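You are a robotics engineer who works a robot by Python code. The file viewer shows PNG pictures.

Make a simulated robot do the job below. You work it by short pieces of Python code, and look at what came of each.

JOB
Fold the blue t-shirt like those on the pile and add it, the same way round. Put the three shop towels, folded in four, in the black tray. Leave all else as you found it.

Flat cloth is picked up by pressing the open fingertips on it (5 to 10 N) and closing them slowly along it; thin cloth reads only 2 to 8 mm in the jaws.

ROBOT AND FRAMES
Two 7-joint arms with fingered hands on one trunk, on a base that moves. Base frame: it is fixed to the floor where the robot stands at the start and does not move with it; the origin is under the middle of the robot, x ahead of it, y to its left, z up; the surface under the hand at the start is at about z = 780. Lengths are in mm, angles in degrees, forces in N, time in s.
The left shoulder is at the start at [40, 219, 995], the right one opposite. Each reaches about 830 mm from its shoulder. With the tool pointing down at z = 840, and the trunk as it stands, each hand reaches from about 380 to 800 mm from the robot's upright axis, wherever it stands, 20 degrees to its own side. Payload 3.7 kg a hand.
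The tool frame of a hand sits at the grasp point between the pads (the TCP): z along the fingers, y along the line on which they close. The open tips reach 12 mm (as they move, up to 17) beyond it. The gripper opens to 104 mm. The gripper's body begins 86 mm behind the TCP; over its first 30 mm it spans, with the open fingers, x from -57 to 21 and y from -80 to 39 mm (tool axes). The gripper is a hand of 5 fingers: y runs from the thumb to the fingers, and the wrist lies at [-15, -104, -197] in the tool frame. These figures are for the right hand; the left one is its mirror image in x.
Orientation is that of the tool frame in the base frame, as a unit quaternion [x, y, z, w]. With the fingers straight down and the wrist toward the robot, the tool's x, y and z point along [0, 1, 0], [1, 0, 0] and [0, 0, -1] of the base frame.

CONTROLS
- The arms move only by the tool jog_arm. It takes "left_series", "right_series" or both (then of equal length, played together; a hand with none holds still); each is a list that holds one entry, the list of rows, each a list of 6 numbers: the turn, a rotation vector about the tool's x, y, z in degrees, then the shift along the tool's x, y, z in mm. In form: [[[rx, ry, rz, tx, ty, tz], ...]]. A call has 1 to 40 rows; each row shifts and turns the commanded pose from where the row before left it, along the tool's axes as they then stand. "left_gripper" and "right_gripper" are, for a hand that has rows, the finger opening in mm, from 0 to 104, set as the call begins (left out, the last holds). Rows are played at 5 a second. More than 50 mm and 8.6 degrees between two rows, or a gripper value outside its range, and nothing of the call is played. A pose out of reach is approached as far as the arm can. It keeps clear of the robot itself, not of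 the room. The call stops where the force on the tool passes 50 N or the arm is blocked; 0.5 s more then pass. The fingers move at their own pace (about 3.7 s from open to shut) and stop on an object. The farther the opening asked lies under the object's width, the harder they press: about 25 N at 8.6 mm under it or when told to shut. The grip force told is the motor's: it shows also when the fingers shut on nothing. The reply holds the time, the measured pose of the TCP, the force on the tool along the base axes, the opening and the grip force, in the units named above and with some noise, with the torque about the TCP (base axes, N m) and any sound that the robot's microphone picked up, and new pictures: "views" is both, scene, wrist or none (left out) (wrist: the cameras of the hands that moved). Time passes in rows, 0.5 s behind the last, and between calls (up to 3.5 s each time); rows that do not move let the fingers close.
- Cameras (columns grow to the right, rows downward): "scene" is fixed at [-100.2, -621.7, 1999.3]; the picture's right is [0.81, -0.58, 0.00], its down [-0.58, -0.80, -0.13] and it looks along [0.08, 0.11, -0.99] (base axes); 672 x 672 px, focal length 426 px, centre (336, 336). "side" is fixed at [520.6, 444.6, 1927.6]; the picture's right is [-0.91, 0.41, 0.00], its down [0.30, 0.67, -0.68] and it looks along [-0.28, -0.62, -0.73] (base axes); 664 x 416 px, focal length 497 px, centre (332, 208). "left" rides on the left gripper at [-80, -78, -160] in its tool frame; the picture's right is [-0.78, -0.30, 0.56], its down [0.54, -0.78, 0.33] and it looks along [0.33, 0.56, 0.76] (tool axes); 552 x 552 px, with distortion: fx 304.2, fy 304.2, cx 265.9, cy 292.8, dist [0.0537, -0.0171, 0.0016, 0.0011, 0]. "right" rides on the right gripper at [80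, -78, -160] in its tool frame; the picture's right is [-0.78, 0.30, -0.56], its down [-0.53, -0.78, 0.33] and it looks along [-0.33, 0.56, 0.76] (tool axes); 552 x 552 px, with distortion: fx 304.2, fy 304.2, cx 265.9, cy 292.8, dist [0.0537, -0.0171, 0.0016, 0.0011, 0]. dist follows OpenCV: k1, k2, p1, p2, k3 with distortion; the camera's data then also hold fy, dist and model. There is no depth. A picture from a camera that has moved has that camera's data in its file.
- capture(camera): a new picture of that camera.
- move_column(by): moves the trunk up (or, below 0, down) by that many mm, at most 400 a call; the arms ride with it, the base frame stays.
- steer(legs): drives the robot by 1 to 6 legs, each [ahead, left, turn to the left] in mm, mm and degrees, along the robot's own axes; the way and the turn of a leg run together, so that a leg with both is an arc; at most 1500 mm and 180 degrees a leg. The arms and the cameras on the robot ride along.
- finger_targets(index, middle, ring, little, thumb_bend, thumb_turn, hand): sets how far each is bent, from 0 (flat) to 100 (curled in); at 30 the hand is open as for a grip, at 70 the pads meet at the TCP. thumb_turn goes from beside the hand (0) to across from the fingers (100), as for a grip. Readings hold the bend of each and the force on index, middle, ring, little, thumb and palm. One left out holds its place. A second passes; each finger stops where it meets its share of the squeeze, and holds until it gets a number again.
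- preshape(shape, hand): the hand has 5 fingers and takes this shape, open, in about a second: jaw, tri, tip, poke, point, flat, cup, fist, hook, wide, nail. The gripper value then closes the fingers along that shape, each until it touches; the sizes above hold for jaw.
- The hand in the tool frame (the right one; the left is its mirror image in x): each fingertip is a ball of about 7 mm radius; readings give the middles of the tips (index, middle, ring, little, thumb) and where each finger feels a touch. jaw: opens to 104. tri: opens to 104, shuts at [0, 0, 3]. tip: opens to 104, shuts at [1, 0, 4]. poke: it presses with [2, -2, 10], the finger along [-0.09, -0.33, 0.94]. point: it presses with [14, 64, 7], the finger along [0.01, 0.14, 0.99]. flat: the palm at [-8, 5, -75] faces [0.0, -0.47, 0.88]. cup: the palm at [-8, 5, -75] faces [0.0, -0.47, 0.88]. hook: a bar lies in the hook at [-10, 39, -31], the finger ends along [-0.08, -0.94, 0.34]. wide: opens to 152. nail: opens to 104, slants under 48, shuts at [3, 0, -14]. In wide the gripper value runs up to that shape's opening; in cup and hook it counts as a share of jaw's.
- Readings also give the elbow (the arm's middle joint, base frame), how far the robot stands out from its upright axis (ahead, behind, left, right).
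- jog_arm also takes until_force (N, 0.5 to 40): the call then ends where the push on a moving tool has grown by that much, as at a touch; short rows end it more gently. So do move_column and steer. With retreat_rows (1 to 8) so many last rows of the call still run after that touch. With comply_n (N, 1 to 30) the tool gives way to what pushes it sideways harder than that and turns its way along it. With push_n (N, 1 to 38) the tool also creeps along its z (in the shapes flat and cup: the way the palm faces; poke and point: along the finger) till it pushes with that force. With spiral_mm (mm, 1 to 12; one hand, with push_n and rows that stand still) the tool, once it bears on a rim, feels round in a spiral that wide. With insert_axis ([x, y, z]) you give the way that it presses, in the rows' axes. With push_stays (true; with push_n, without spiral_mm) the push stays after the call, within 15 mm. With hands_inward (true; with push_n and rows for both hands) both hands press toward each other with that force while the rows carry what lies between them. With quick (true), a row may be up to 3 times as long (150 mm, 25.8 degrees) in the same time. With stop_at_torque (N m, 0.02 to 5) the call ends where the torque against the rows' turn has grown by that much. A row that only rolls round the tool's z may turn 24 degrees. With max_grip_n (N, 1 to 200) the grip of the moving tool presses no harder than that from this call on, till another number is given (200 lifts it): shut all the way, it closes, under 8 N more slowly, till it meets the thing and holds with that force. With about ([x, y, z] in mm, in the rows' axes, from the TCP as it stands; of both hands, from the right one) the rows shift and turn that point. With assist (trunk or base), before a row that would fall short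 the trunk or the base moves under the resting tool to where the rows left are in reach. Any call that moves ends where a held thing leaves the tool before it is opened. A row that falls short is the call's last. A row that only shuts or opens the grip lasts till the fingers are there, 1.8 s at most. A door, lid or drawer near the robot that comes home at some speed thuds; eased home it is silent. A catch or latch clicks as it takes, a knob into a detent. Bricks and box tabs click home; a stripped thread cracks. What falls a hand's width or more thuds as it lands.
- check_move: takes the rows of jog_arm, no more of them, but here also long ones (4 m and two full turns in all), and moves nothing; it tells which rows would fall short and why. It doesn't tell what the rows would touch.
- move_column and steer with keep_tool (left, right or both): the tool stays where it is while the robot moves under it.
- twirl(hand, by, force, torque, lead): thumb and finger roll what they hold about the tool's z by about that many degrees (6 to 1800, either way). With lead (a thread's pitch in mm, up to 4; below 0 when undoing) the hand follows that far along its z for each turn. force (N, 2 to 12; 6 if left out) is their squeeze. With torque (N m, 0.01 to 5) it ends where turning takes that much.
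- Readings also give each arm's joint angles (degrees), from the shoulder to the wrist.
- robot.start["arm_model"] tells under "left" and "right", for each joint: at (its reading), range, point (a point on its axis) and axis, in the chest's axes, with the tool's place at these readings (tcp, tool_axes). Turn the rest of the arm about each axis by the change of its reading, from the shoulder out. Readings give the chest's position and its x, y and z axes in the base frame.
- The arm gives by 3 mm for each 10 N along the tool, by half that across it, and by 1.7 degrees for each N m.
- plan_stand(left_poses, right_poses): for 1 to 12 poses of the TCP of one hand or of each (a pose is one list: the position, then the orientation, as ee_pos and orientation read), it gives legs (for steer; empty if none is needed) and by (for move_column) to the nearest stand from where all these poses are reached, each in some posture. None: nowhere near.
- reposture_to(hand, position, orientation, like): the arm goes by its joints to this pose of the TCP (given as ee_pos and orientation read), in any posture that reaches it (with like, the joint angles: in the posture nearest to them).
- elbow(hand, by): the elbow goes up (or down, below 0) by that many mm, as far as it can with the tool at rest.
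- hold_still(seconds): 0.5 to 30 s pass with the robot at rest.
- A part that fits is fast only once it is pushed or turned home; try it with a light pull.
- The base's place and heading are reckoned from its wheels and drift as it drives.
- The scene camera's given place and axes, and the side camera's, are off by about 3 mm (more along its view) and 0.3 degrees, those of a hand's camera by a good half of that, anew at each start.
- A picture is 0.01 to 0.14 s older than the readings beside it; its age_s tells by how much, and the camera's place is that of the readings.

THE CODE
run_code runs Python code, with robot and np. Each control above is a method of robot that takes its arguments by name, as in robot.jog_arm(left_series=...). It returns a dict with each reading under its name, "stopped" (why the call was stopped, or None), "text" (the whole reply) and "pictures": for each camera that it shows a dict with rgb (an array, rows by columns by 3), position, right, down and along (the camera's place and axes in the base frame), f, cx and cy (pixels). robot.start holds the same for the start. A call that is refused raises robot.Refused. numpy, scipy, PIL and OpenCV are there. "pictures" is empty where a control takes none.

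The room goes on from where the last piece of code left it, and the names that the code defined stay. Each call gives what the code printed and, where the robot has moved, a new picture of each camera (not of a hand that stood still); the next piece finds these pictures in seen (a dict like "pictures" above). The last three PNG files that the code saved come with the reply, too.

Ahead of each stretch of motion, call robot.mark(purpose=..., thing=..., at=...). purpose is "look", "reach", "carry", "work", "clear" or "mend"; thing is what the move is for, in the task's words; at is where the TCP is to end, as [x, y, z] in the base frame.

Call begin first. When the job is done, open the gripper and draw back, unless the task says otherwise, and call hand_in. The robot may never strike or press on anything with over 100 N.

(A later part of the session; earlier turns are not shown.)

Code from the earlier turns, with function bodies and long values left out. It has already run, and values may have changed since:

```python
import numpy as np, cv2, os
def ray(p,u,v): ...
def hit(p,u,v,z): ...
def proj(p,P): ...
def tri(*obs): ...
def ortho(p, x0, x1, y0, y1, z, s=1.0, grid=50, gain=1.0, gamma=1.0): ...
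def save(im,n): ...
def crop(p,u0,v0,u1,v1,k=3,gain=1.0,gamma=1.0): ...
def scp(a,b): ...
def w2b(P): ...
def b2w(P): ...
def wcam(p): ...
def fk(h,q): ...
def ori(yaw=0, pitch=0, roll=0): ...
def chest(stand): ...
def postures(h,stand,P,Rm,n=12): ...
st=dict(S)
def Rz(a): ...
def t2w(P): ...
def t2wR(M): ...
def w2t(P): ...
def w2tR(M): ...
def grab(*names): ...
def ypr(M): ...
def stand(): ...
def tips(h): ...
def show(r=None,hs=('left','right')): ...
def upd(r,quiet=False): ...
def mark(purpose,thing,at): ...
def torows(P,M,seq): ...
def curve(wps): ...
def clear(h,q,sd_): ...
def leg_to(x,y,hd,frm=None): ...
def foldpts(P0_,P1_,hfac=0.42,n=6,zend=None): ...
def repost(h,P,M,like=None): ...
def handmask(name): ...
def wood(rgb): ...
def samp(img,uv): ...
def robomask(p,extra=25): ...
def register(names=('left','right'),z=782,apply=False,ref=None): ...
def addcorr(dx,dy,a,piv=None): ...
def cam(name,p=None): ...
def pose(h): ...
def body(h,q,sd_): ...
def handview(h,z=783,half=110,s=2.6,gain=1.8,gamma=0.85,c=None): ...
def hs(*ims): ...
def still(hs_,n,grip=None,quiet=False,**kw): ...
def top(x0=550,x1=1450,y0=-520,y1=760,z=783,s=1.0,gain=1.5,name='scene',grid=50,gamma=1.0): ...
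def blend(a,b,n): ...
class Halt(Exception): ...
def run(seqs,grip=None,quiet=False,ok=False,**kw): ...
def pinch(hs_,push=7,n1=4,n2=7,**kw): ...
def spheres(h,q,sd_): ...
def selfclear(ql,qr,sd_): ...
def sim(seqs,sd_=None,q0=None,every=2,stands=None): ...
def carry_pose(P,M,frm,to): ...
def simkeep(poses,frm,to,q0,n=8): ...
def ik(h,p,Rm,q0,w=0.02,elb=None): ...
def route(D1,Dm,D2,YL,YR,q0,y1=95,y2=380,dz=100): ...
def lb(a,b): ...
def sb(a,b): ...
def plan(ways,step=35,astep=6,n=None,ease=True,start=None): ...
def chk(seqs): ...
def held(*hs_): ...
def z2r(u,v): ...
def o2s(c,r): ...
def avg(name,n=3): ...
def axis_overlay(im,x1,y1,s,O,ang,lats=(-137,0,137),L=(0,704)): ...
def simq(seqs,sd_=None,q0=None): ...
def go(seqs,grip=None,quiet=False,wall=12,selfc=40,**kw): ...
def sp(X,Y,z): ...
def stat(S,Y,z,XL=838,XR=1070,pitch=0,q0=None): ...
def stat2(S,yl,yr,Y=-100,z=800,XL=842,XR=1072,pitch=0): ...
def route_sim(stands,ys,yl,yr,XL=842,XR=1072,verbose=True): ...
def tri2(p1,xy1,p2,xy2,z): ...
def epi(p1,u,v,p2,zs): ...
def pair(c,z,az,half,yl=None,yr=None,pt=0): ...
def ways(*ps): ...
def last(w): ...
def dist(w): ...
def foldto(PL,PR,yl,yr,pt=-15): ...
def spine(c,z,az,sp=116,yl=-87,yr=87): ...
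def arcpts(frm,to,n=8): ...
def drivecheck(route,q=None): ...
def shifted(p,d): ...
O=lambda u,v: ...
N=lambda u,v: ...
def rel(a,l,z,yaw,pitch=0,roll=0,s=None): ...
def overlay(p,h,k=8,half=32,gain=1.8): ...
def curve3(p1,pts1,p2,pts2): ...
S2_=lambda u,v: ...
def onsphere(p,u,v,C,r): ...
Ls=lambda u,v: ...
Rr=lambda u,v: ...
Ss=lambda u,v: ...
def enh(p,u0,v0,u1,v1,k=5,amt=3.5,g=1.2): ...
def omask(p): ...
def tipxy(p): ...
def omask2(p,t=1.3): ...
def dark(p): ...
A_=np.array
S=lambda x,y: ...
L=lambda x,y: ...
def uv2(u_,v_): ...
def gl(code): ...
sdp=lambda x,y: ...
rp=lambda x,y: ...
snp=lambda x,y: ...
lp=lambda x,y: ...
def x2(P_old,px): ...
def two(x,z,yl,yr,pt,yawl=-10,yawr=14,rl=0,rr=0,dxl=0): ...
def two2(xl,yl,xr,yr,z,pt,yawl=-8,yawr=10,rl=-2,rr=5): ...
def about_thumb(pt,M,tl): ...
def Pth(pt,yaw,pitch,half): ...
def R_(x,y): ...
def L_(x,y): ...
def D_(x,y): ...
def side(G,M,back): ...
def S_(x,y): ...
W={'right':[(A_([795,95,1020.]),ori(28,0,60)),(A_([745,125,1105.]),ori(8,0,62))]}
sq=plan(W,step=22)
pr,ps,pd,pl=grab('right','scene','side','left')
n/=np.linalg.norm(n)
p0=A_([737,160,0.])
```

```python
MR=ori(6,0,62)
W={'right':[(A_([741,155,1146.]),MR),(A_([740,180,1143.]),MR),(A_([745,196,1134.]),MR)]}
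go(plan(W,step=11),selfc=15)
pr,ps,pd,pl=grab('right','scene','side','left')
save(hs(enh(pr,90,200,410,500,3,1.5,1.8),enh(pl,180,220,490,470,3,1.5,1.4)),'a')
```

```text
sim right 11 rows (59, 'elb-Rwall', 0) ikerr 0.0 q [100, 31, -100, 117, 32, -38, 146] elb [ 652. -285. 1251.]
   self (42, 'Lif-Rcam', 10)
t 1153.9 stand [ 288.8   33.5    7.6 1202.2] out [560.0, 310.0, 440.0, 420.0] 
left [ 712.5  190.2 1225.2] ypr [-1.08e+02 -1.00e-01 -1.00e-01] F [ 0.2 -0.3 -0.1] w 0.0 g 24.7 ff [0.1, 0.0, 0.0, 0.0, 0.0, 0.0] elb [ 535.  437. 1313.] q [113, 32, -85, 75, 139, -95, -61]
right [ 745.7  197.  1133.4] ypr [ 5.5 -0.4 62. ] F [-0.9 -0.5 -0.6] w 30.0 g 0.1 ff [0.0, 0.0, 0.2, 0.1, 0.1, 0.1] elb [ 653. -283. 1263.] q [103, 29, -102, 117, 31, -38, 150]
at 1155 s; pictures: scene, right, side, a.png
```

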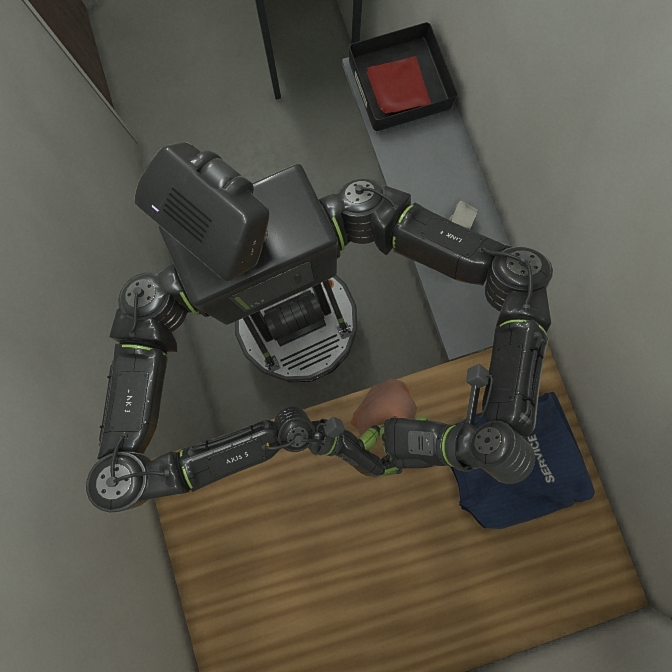

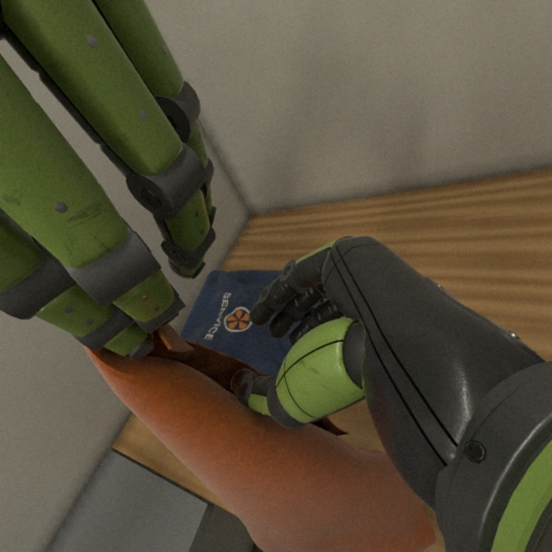

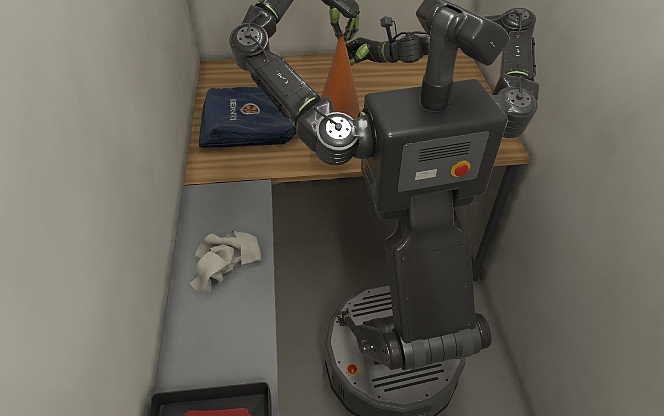

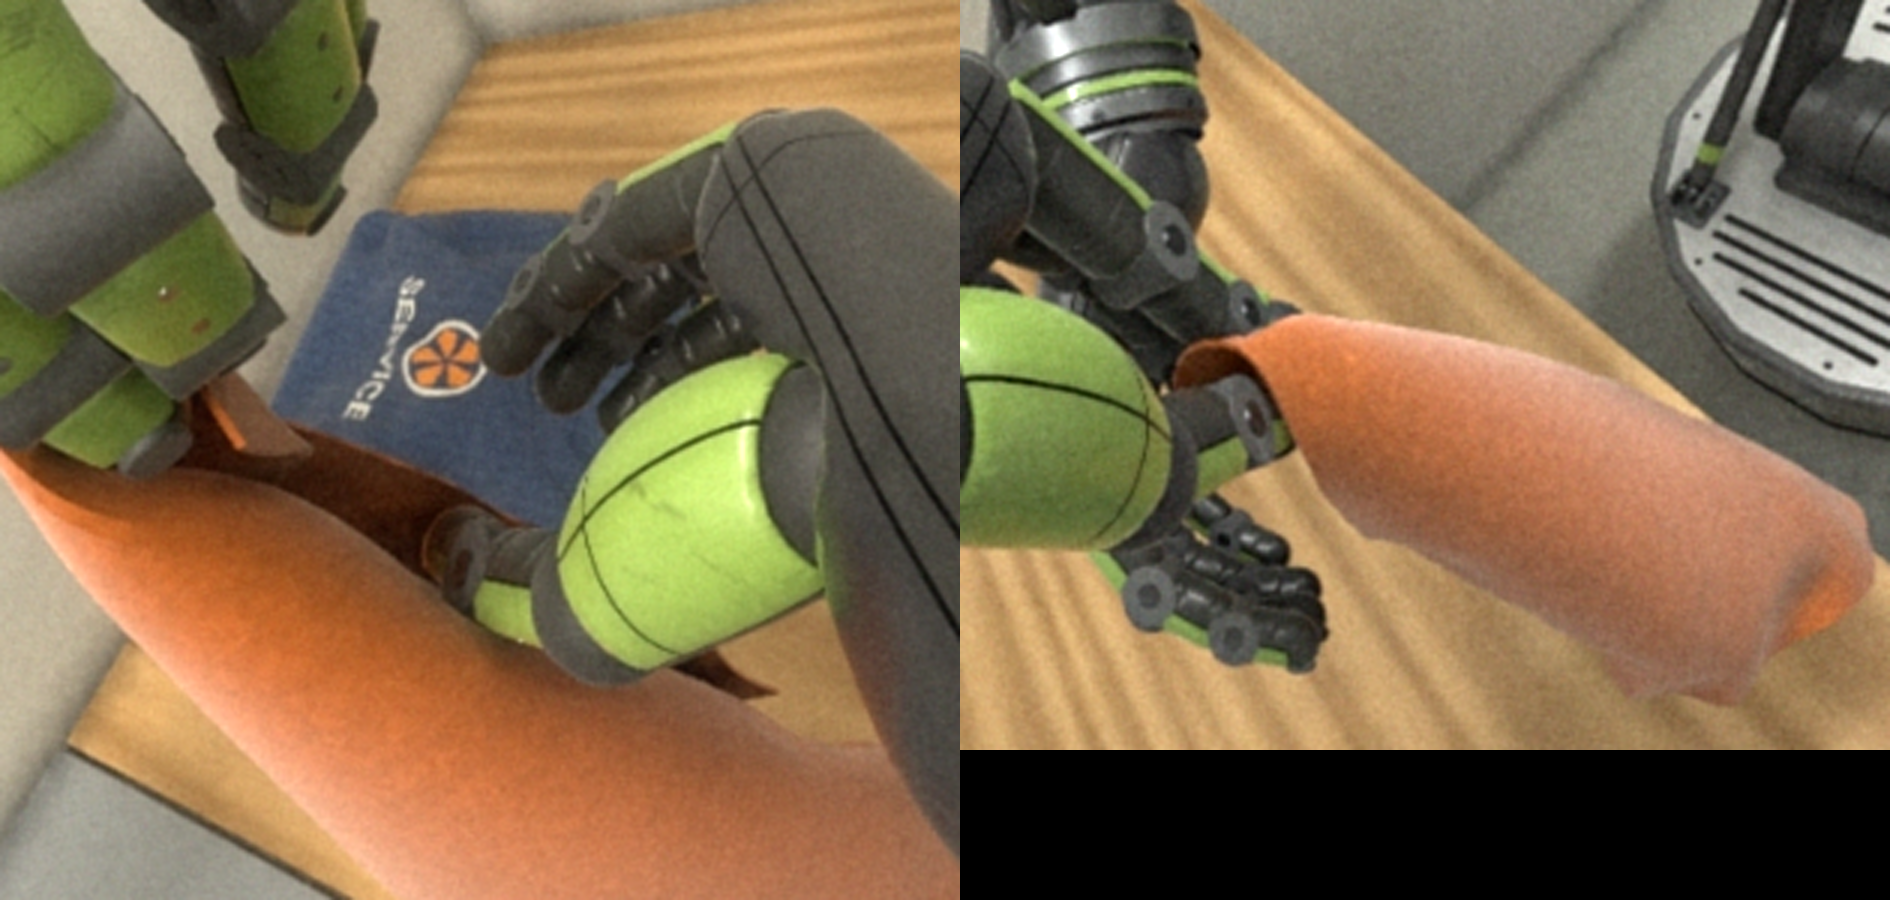

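```python
W={'right':[(A_([755,192,1090.]),ori(4,0,67)),(A_([766,184,1045.]),ori(2,0,72))]}
go(plan(W,step=12),selfc=15)
pr,ps,pd,pl=grab('right','scene','side','left')
save(hs(enh(pr,120,200,410,500,3,1.5,1.8),enh(pl,220,300,490,500,3,1.5,1.4)),'a')
```

```text
sim right 10 rows (113, 'elb-Rwall', 9) ikerr 0.0 q [66, 34, -84, 113, 6, -35, 146] elb [ 628. -301. 1095.]
   self (41, 'Lif-Rcam', 0)
t 1157.8 stand [ 288.7   33.5    7.6 1203. ] out [560.0, 310.0, 440.0, 440.0] 
left [ 712.5  189.9 1225. ] ypr [-1.08e+02 -1.00e-01 -1.00e-01] F [ 0.3 -0.2  0.1] w 0.0 g 25.7 ff [0.0, 0.1, 0.0, 0.0, 0.0, 0.0] elb [ 535.  437. 1313.] q [113, 32, -85, 75, 139, -95, -61]
right [ 766.1  183.6 1045.5] ypr [ 2.9  0.9 72.1] F [-0.5 -0.7 -0.5] w 30.0 g 0.0 ff [0.0, 0.0, 0.1, 0.0, 0.1, 0.1] elb [ 632. -303. 1098.] q [67, 33, -85, 113, 4, -36, 148]
at 1158 s; pictures: scene, right, side, a.png
```

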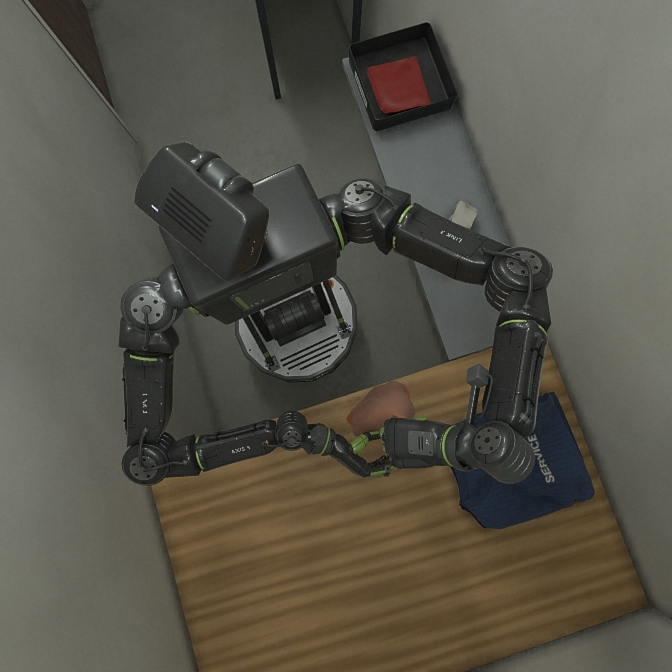

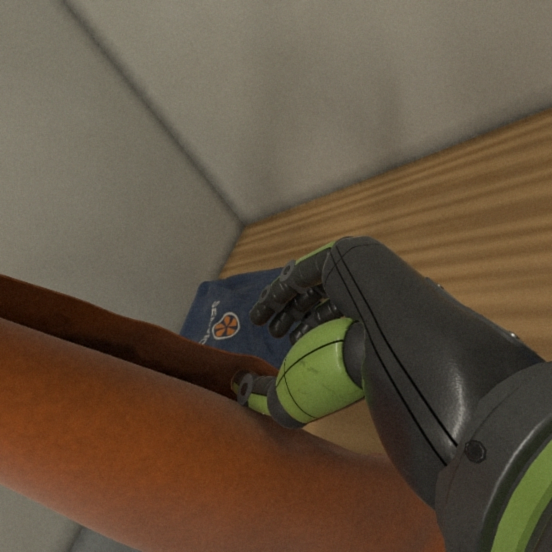

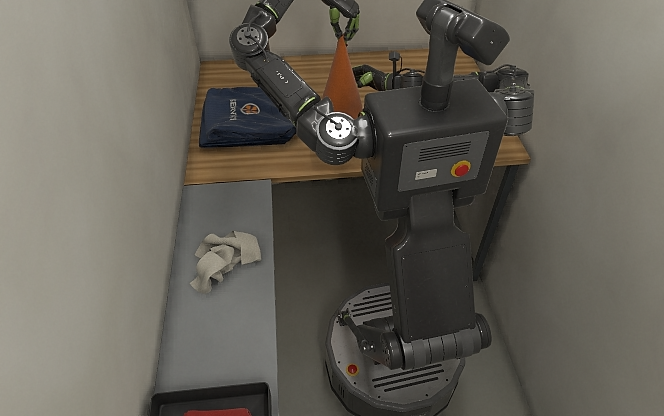

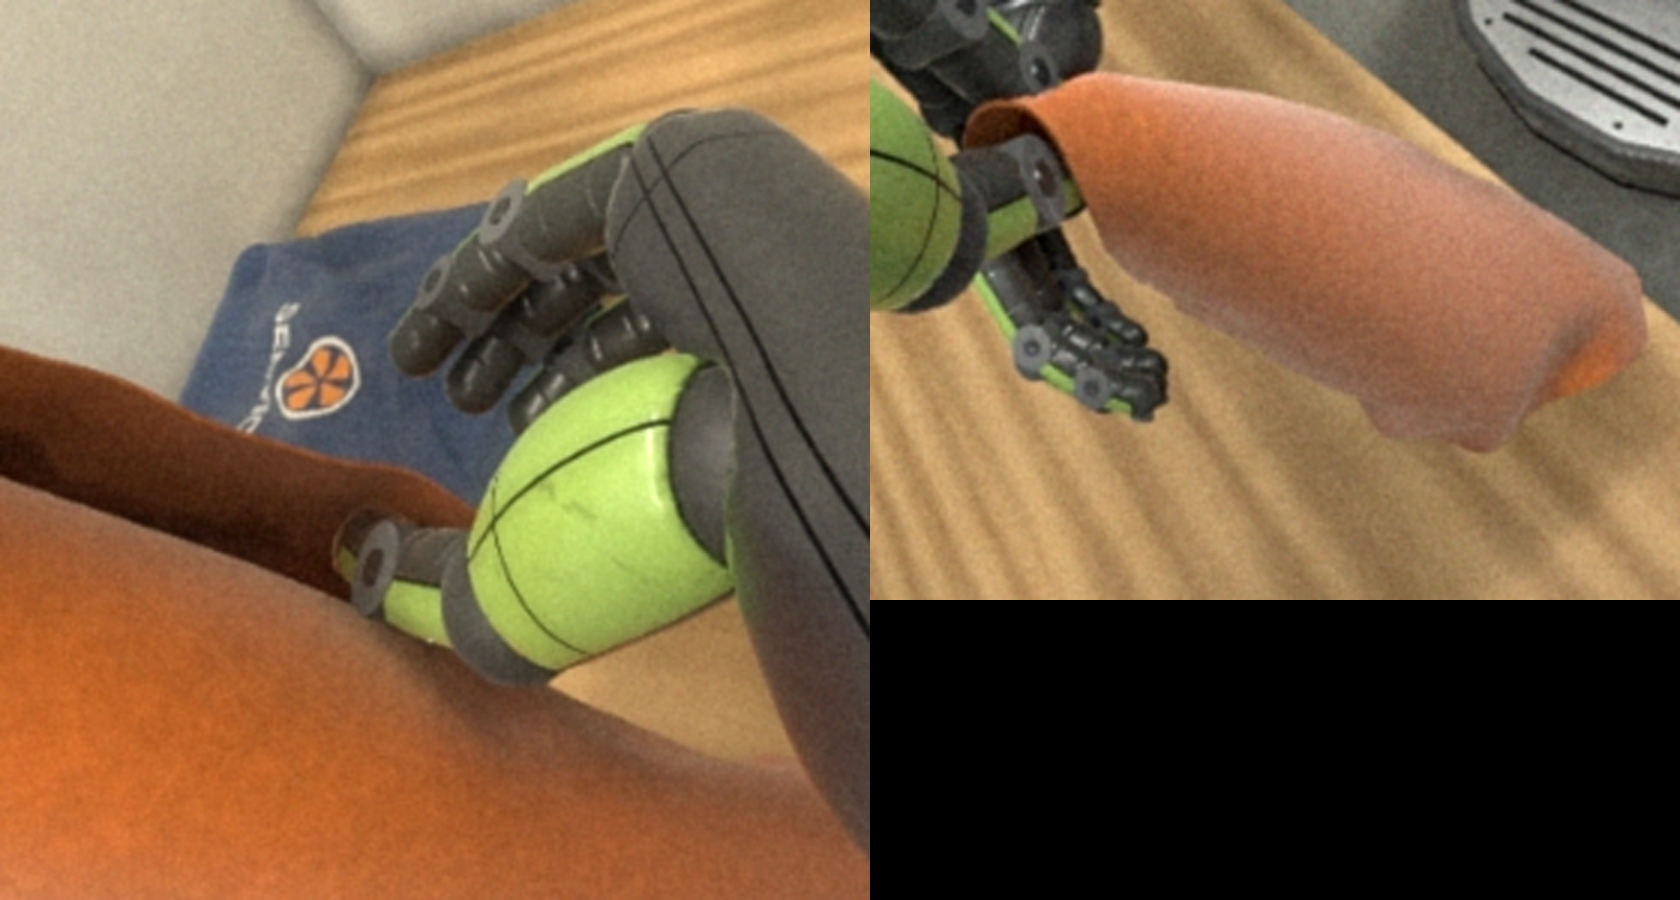

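```python
W={'right':[(A_([770,179,1020.]),ori(2,0,74))]}
go(plan(W,step=9),selfc=15,quiet=True)
pr,ps,pd,pl=[avg(n,2) for n in ('right','scene','side','left')]
save(hs(enh(pr,150,280,360,470,4,1.5,2.2),enh(ps,340,415,400,490,10,1.5,1.7)),'a')
```

```text
at 1160 s; pictures: scene, right, side, a.png
```

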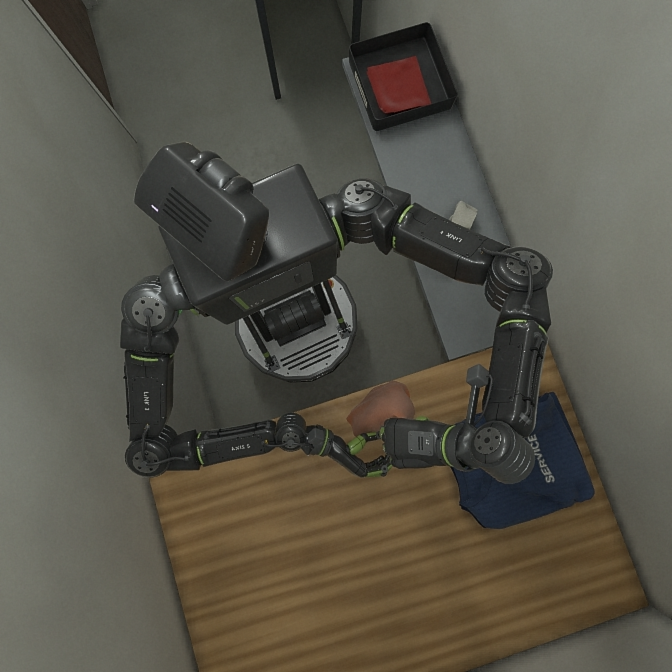

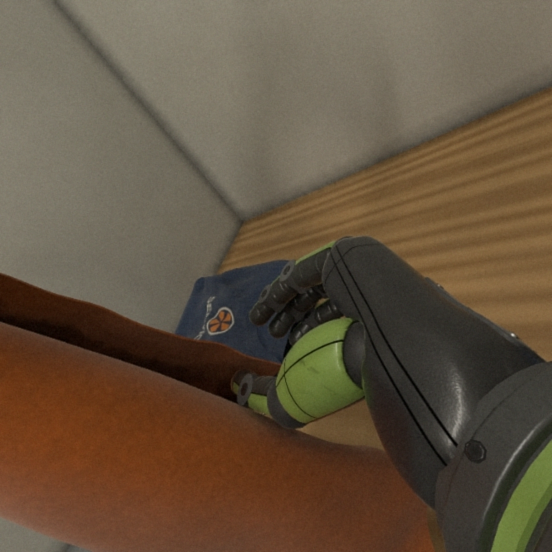

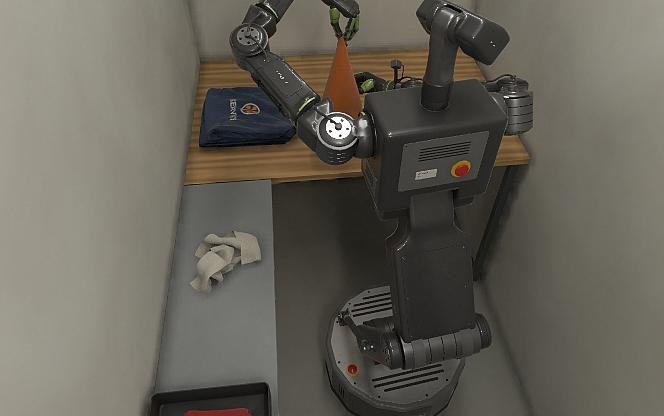

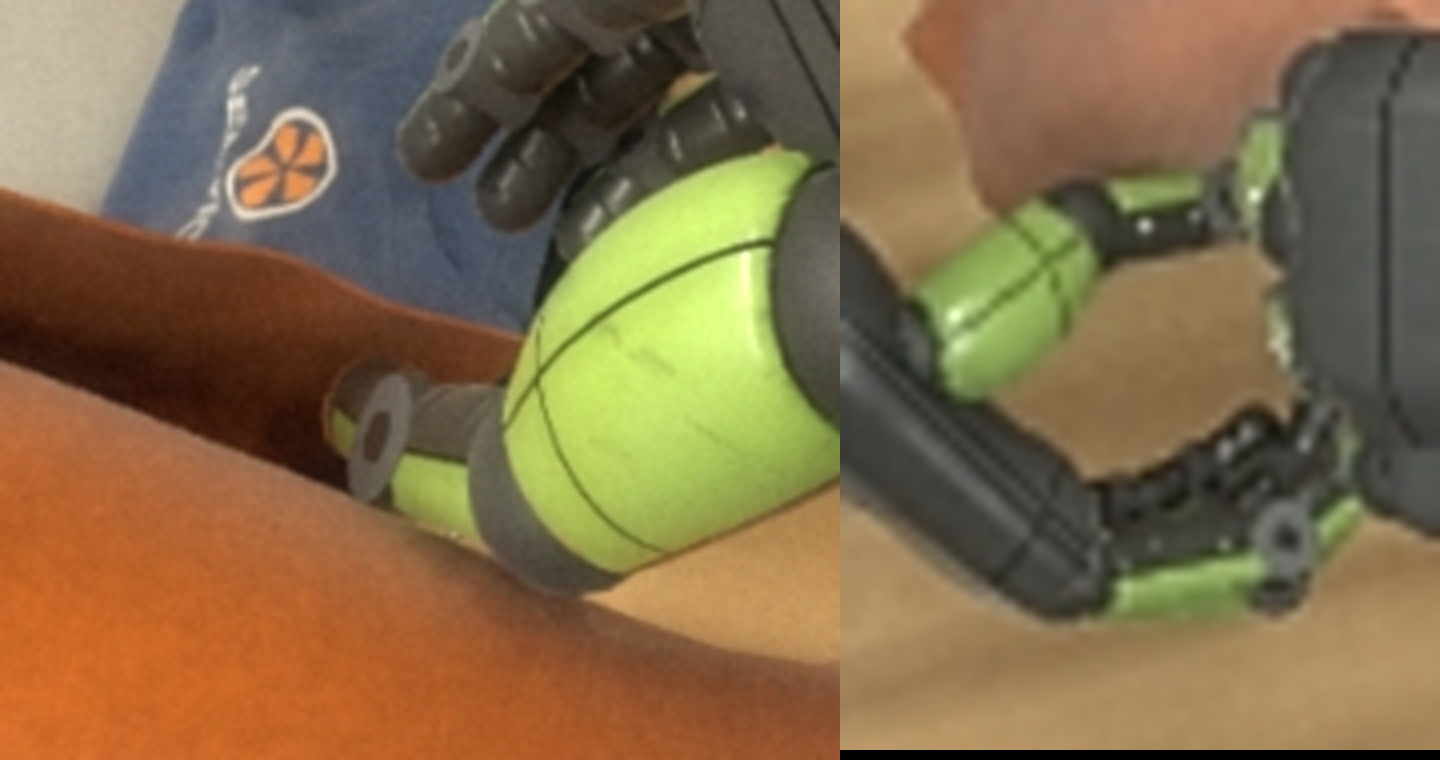

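```python
for q in [(150,327),(225,345),(250,357),(280,364)]:
    o,d=ray(pr,*q);print(q,[(o+d*(x-o[0])/d[0]).round().tolist() for x in (745,750,755,760)])
print(tips('right').round(), hit(ps,340+(1245-840)/10,415+23,1015).round(),hit(ps,340+(1265-840)/10,415+27,1010).round())
```

```text
(150, 327) [[745.0, 186.0, 1086.0], [750.0, 201.0, 1080.0], [755.0, 216.0, 1074.0], [760.0, 231.0, 1068.0]]
(225, 345) [[745.0, 150.0, 1067.0], [750.0, 161.0, 1059.0], [755.0, 172.0, 1051.0], [760.0, 184.0, 1043.0]]
(250, 357) [[745.0, 144.0, 1056.0], [750.0, 154.0, 1047.0], [755.0, 165.0, 1037.0], [760.0, 176.0, 1028.0]]
(280, 364) [[745.0, 131.0, 1050.0], [750.0, 140.0, 1040.0], [755.0, 149.0, 1030.0], [760.0, 158.0, 1020.0]]
[[ 791.  185. 1024.]
 [ 791.  181. 1007.]
 [ 791.  174.  993.]
 [ 795.  157.  982.]
 [ 746.  181. 1019.]] [ 751.  161. 1015.] [ 762.  163. 1010.]
at 1160 s; pictures: none, as the robot has not moved
```

```python
sq=plan({'right':[(A_([766,183,1017.]),ori(2,0,74))]},n=3)
sq['right']+= [sq['right'][-1]]*5
run(sq,grip={'right':0})
print(st['right_fingertips'])
pr,ps,pd,pl=[avg(n,2) for n in ('right','scene','side','left')]
save(hs(enh(pr,150,280,360,470,4,1.5,2.2),enh(ps,340,415,400,490,10,1.5,1.7)),'a')
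```

```text
t 1161.6 stand [ 288.8   33.5    7.6 1202.9] out [560.0, 310.0, 440.0, 440.0] 
left [ 712.5  189.9 1225.1] ypr [-1.08e+02 -1.00e-01 -1.00e-01] F [ 0.3 -0.2  0. ] w 0.0 g 25.1 ff [0.0, 0.0, 0.1, 0.0, 0.1, 0.0] elb [ 535.  437. 1313.] q [113, 32, -85, 75, 139, -95, -61]
right [ 767.   182.6 1017.2] ypr [ 2.8  1.2 74.1] F [-0.4 -0.9 -0.4] w 0.0 g 25.5 ff [0.0, 0.0, 0.0, 0.0, 0.1, 0.0] elb [ 617. -302. 1064.] q [60, 32, -82, 111, -3, -33, 149]
[[6.5, 2.0, 3.6], [-7.9, 2.2, 4.9], [-27.3, -0.3, -0.4], [-42.8, 0.7, -11.7], [-0.4, -6.9, 3.0]]
at 1162 s; pictures: scene, right, side, a.png
```

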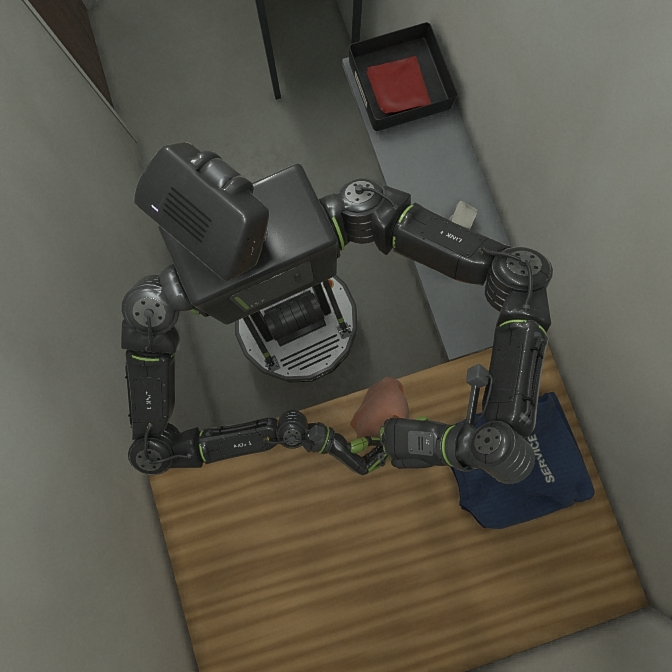

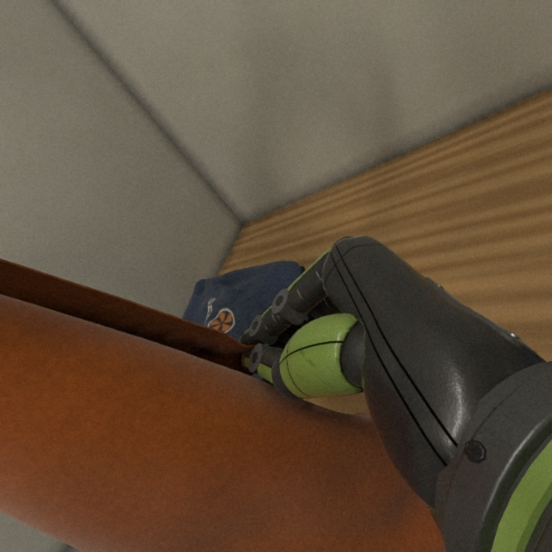

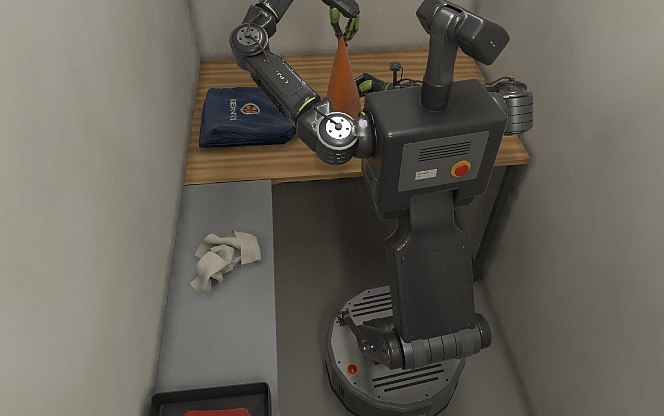

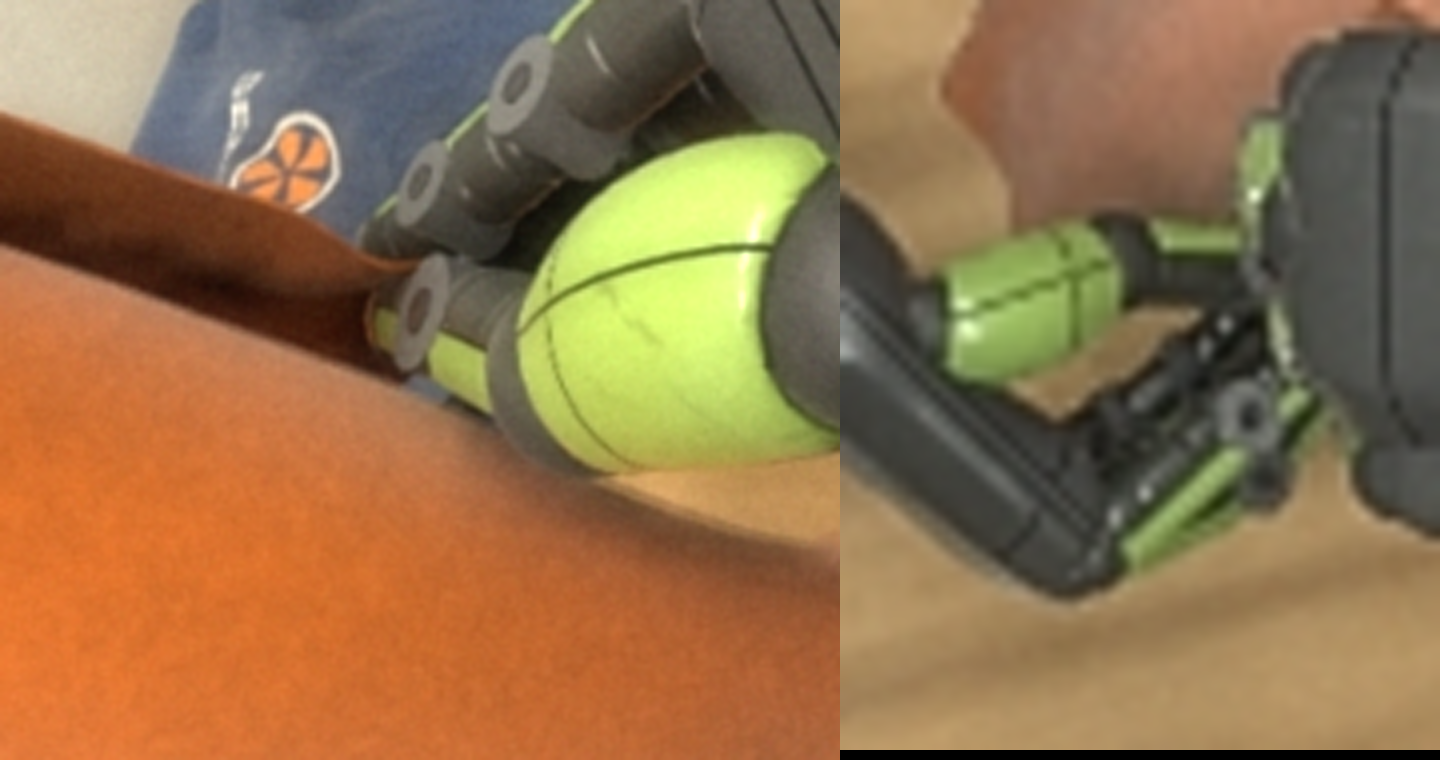

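```python
W={'left':[(A_([740,200,1225.]),ori(-100,0,0)),(A_([780,212,1205.]),ori(-85,0,0)),(A_([810,215,1160.]),ori(-65,0,0))],
   'right':[(A_([785,130,1040.]),ori(4,0,58)),(A_([805,50,1095.]),ori(8,0,32)),(A_([815,-15,1150.]),ori(10,5,5))]}
sq=plan(W,step=20)
go(sq,selfc=20)
upd(robot.hold_still(seconds=0.8),True)
pr,ps,pd,pl=[avg(n,1) for n in ('right','scene','side','left')]
save(hs(enh(pl,150,200,552,552,2,1.4,1.4),enh(pr,0,150,400,552,2,1.4,1.7)),'a')
save(enh(ps,290,410,450,540,6,1.5,1.6),'b')
```

```text
sim left 16 rows (205, 'elb-Lwall', 15) ikerr 0.0 q [112, 34, -97, 75, 126, -69, -34] elb [ 529.  453. 1301.]
sim right 16 rows (60, 'elb-Rwall', 8) ikerr 0.0 q [126, 40, -110, 109, 79, -64, 73] elb [ 590. -336. 1349.]
   self (112, 'Lif-Rcam', 6)
t 1165.7 stand [ 288.7   33.5    7.6 1201.9] out [610.0, 310.0, 460.0, 470.0] 
left [ 810.3  214.6 1160.4] ypr [-65.1  -0.1   0.3] F [ 0.3 -2.8  0.3] w 0.0 g 25.0 ff [0.0, 0.0, 0.1, 0.1, 0.0, 0.1] elb [ 527.  454. 1299.] q [112, 36, -96, 76, 125, -69, -34]
right [ 814.6  -14.8 1149.7] ypr [10.  5.  5.] F [-1.   2.2 -0.7] w 0.0 g 24.7 ff [0.0, 0.0, 0.0, 0.0, 0.0, 0.0] elb [ 576. -329. 1380.] q [134, 37, -120, 110, 83, -58, 76]
at 1168 s; pictures: scene, right, left, side, a.png, b.png
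```

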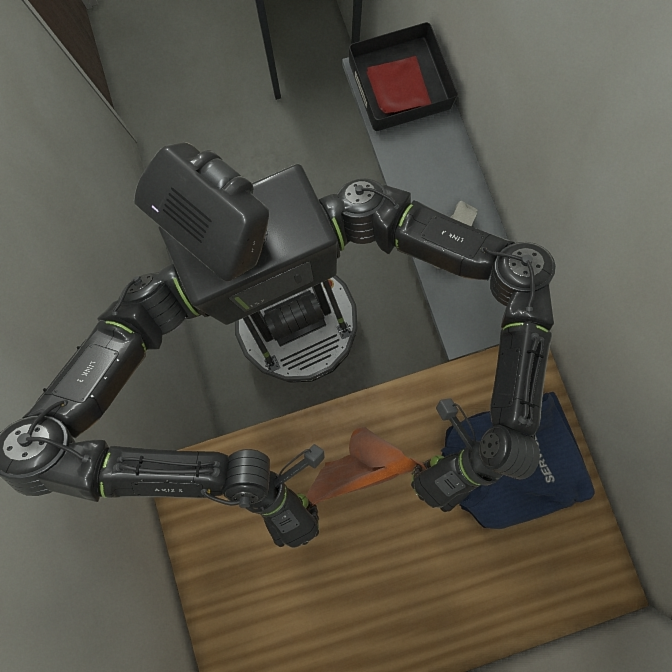

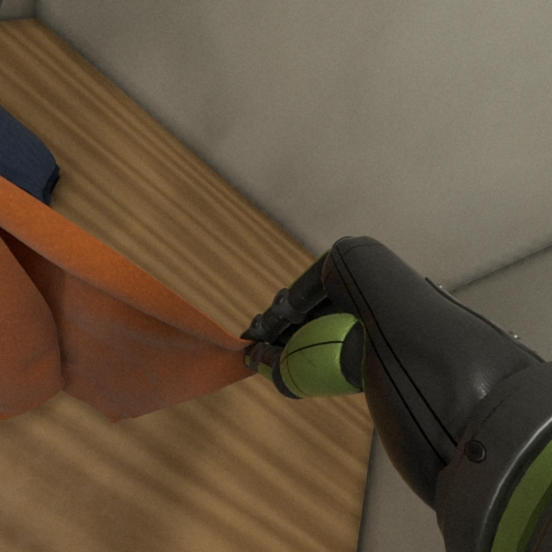

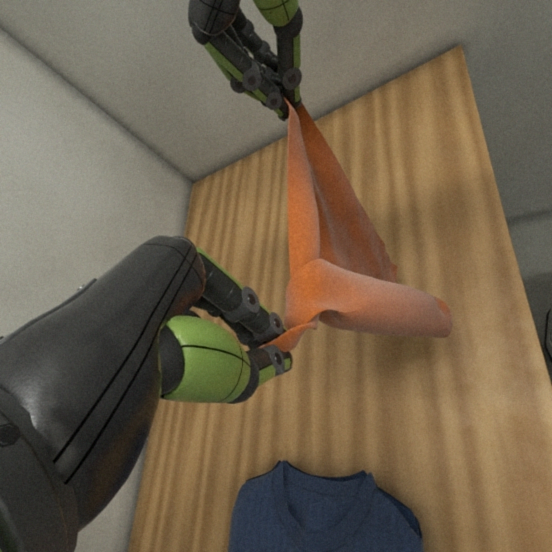

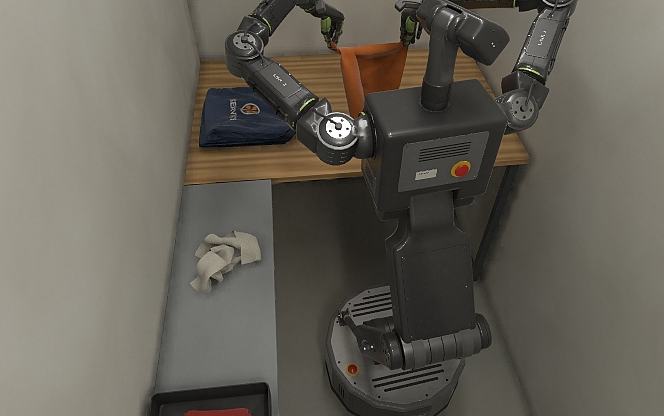

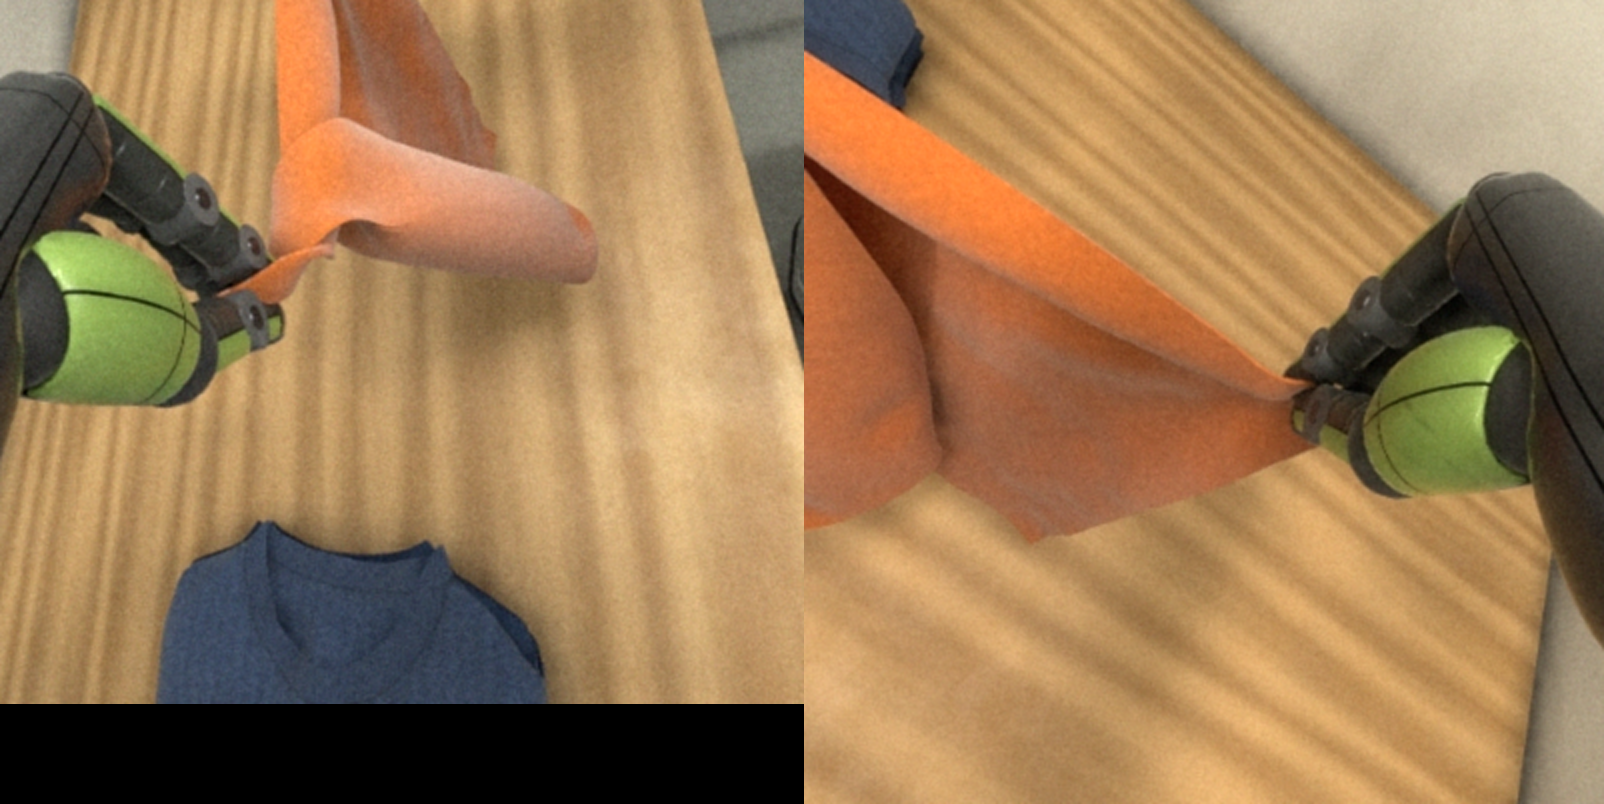

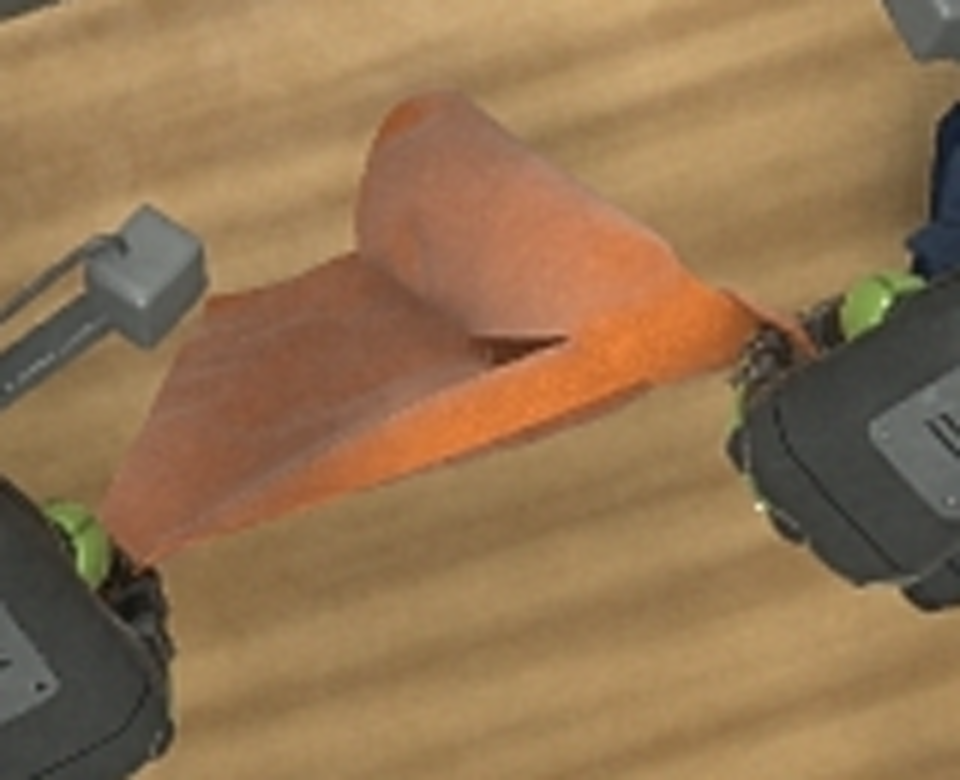

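```python
for Pr,yr in [((780,50,1240),100),((760,60,1235),105),((800,70,1235),95)]:
    Pr=A_(Pr,float)
    W={'left':[(A_([805,205,1120.]),ori(-70,0,-10)),(Pr+[-15,90,-195],ori(-75,0,-25))],
       'right':[(A_([800,15,1195.]),ori(50,0,0)),(Pr,ori(yr,-8,0))]}
    sq=plan(W,step=20);q,t,c,s_,e=simq(sq);print(t,max(np.linalg.norm(a[0]-b[0]) for a,b in zip(sq['left'],sq['right'])))
```

```text
sim left 19 rows (207, 'elb-Lwall', 0) ikerr 0.0 q [94, 24, -95, 66, 137, -76, -39] elb [ 578.  408. 1223.]
sim right 19 rows (74, 'elb-Rwall', 2) ikerr 0.0 q [118, 21, -90, 64, 130, -89, -42] elb [ 636. -233. 1344.]
   self (98, 'Lpalm-Rlf', 16)
 227.52900307334923
sim left 20 rows (207, 'elb-Lwall', 0) ikerr 0.0 q [94, 29, -96, 73, 137, -73, -37] elb [ 565.  430. 1222.]
sim right 20 rows (74, 'elb-Rwall', 2) ikerr 0.0 q [117, 21, -89, 68, 131, -88, -43] elb [ 637. -233. 1342.]
   self (96, 'Lpalm-Rlf', 16)
 227.64426887413111
sim left 18 rows (207, 'elb-Lwall', 0) ikerr 0.0 q [93, 22, -95, 57, 137, -80, -44] elb [ 583.  399. 1217.]
sim right 18 rows (72, 'elb-Rwall', 2) ikerr 0.0 q [117, 16, -91, 58, 128, -87, -40] elb [ 640. -209. 1343.]
   self (97, 'Lcam-Rif', 17)
 228.05039448191707
at 1168 s; pictures: none, as the robot has not moved
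```

```python
Pr=A_([780,50,1240.])
W={'left':[(A_([805,203,1120.]),ori(-70,0,-10)),(Pr+[-15,90,-195],ori(-75,0,-25))],
   'right':[(A_([800,15,1195.]),ori(50,0,0)),(Pr,ori(100,-8,0))]}
mark('mend','orange shop towel',[765,140,1045])
go(plan(W,step=20),selfc=20)
pr,ps,pd,pl=[avg(n,1) for n in ('right','scene','side','left')]
save(hs(enh(pl,150,100,552,552,2,1.4,1.4),enh(pr,0,100,400,552,2,1.4,1.7)),'a')
```

```text
sim left 19 rows (207, 'elb-Lwall', 0) ikerr 0.0 q [94, 24, -95, 66, 137, -76, -39] elb [ 578.  408. 1223.]
sim right 19 rows (74, 'elb-Rwall', 2) ikerr 0.0 q [118, 21, -90, 64, 130, -89, -42] elb [ 636. -233. 1344.]
   self (97, 'Lpalm-Rlf', 16)
t 1173.0 stand [ 288.8   33.5    7.6 1202.3] out [630.0, 310.0, 410.0, 380.0] 
left [ 765.3  138.9 1045.4] ypr [-75.    0.3 -25.3] F [ 0.5 -1.6  3.3] w 0.0 g 24.7 ff [0.0, 0.0, 0.0, 0.1, 0.0, 0.0] elb [ 576.  410. 1221.] q [94, 26, -94, 68, 136, -76, -38]
right [ 780.2   50.7 1239.6] ypr [100.   -7.8   0.3] F [-1.3  0.5 -3.2] w 0.0 g 24.9 ff [0.1, 0.1, 0.0, 0.0, 0.0, 0.1] elb [ 636. -238. 1348.] q [118, 20, -90, 65, 131, -88, -41]
at 1174 s; pictures: scene, right, left, side, a.png
```

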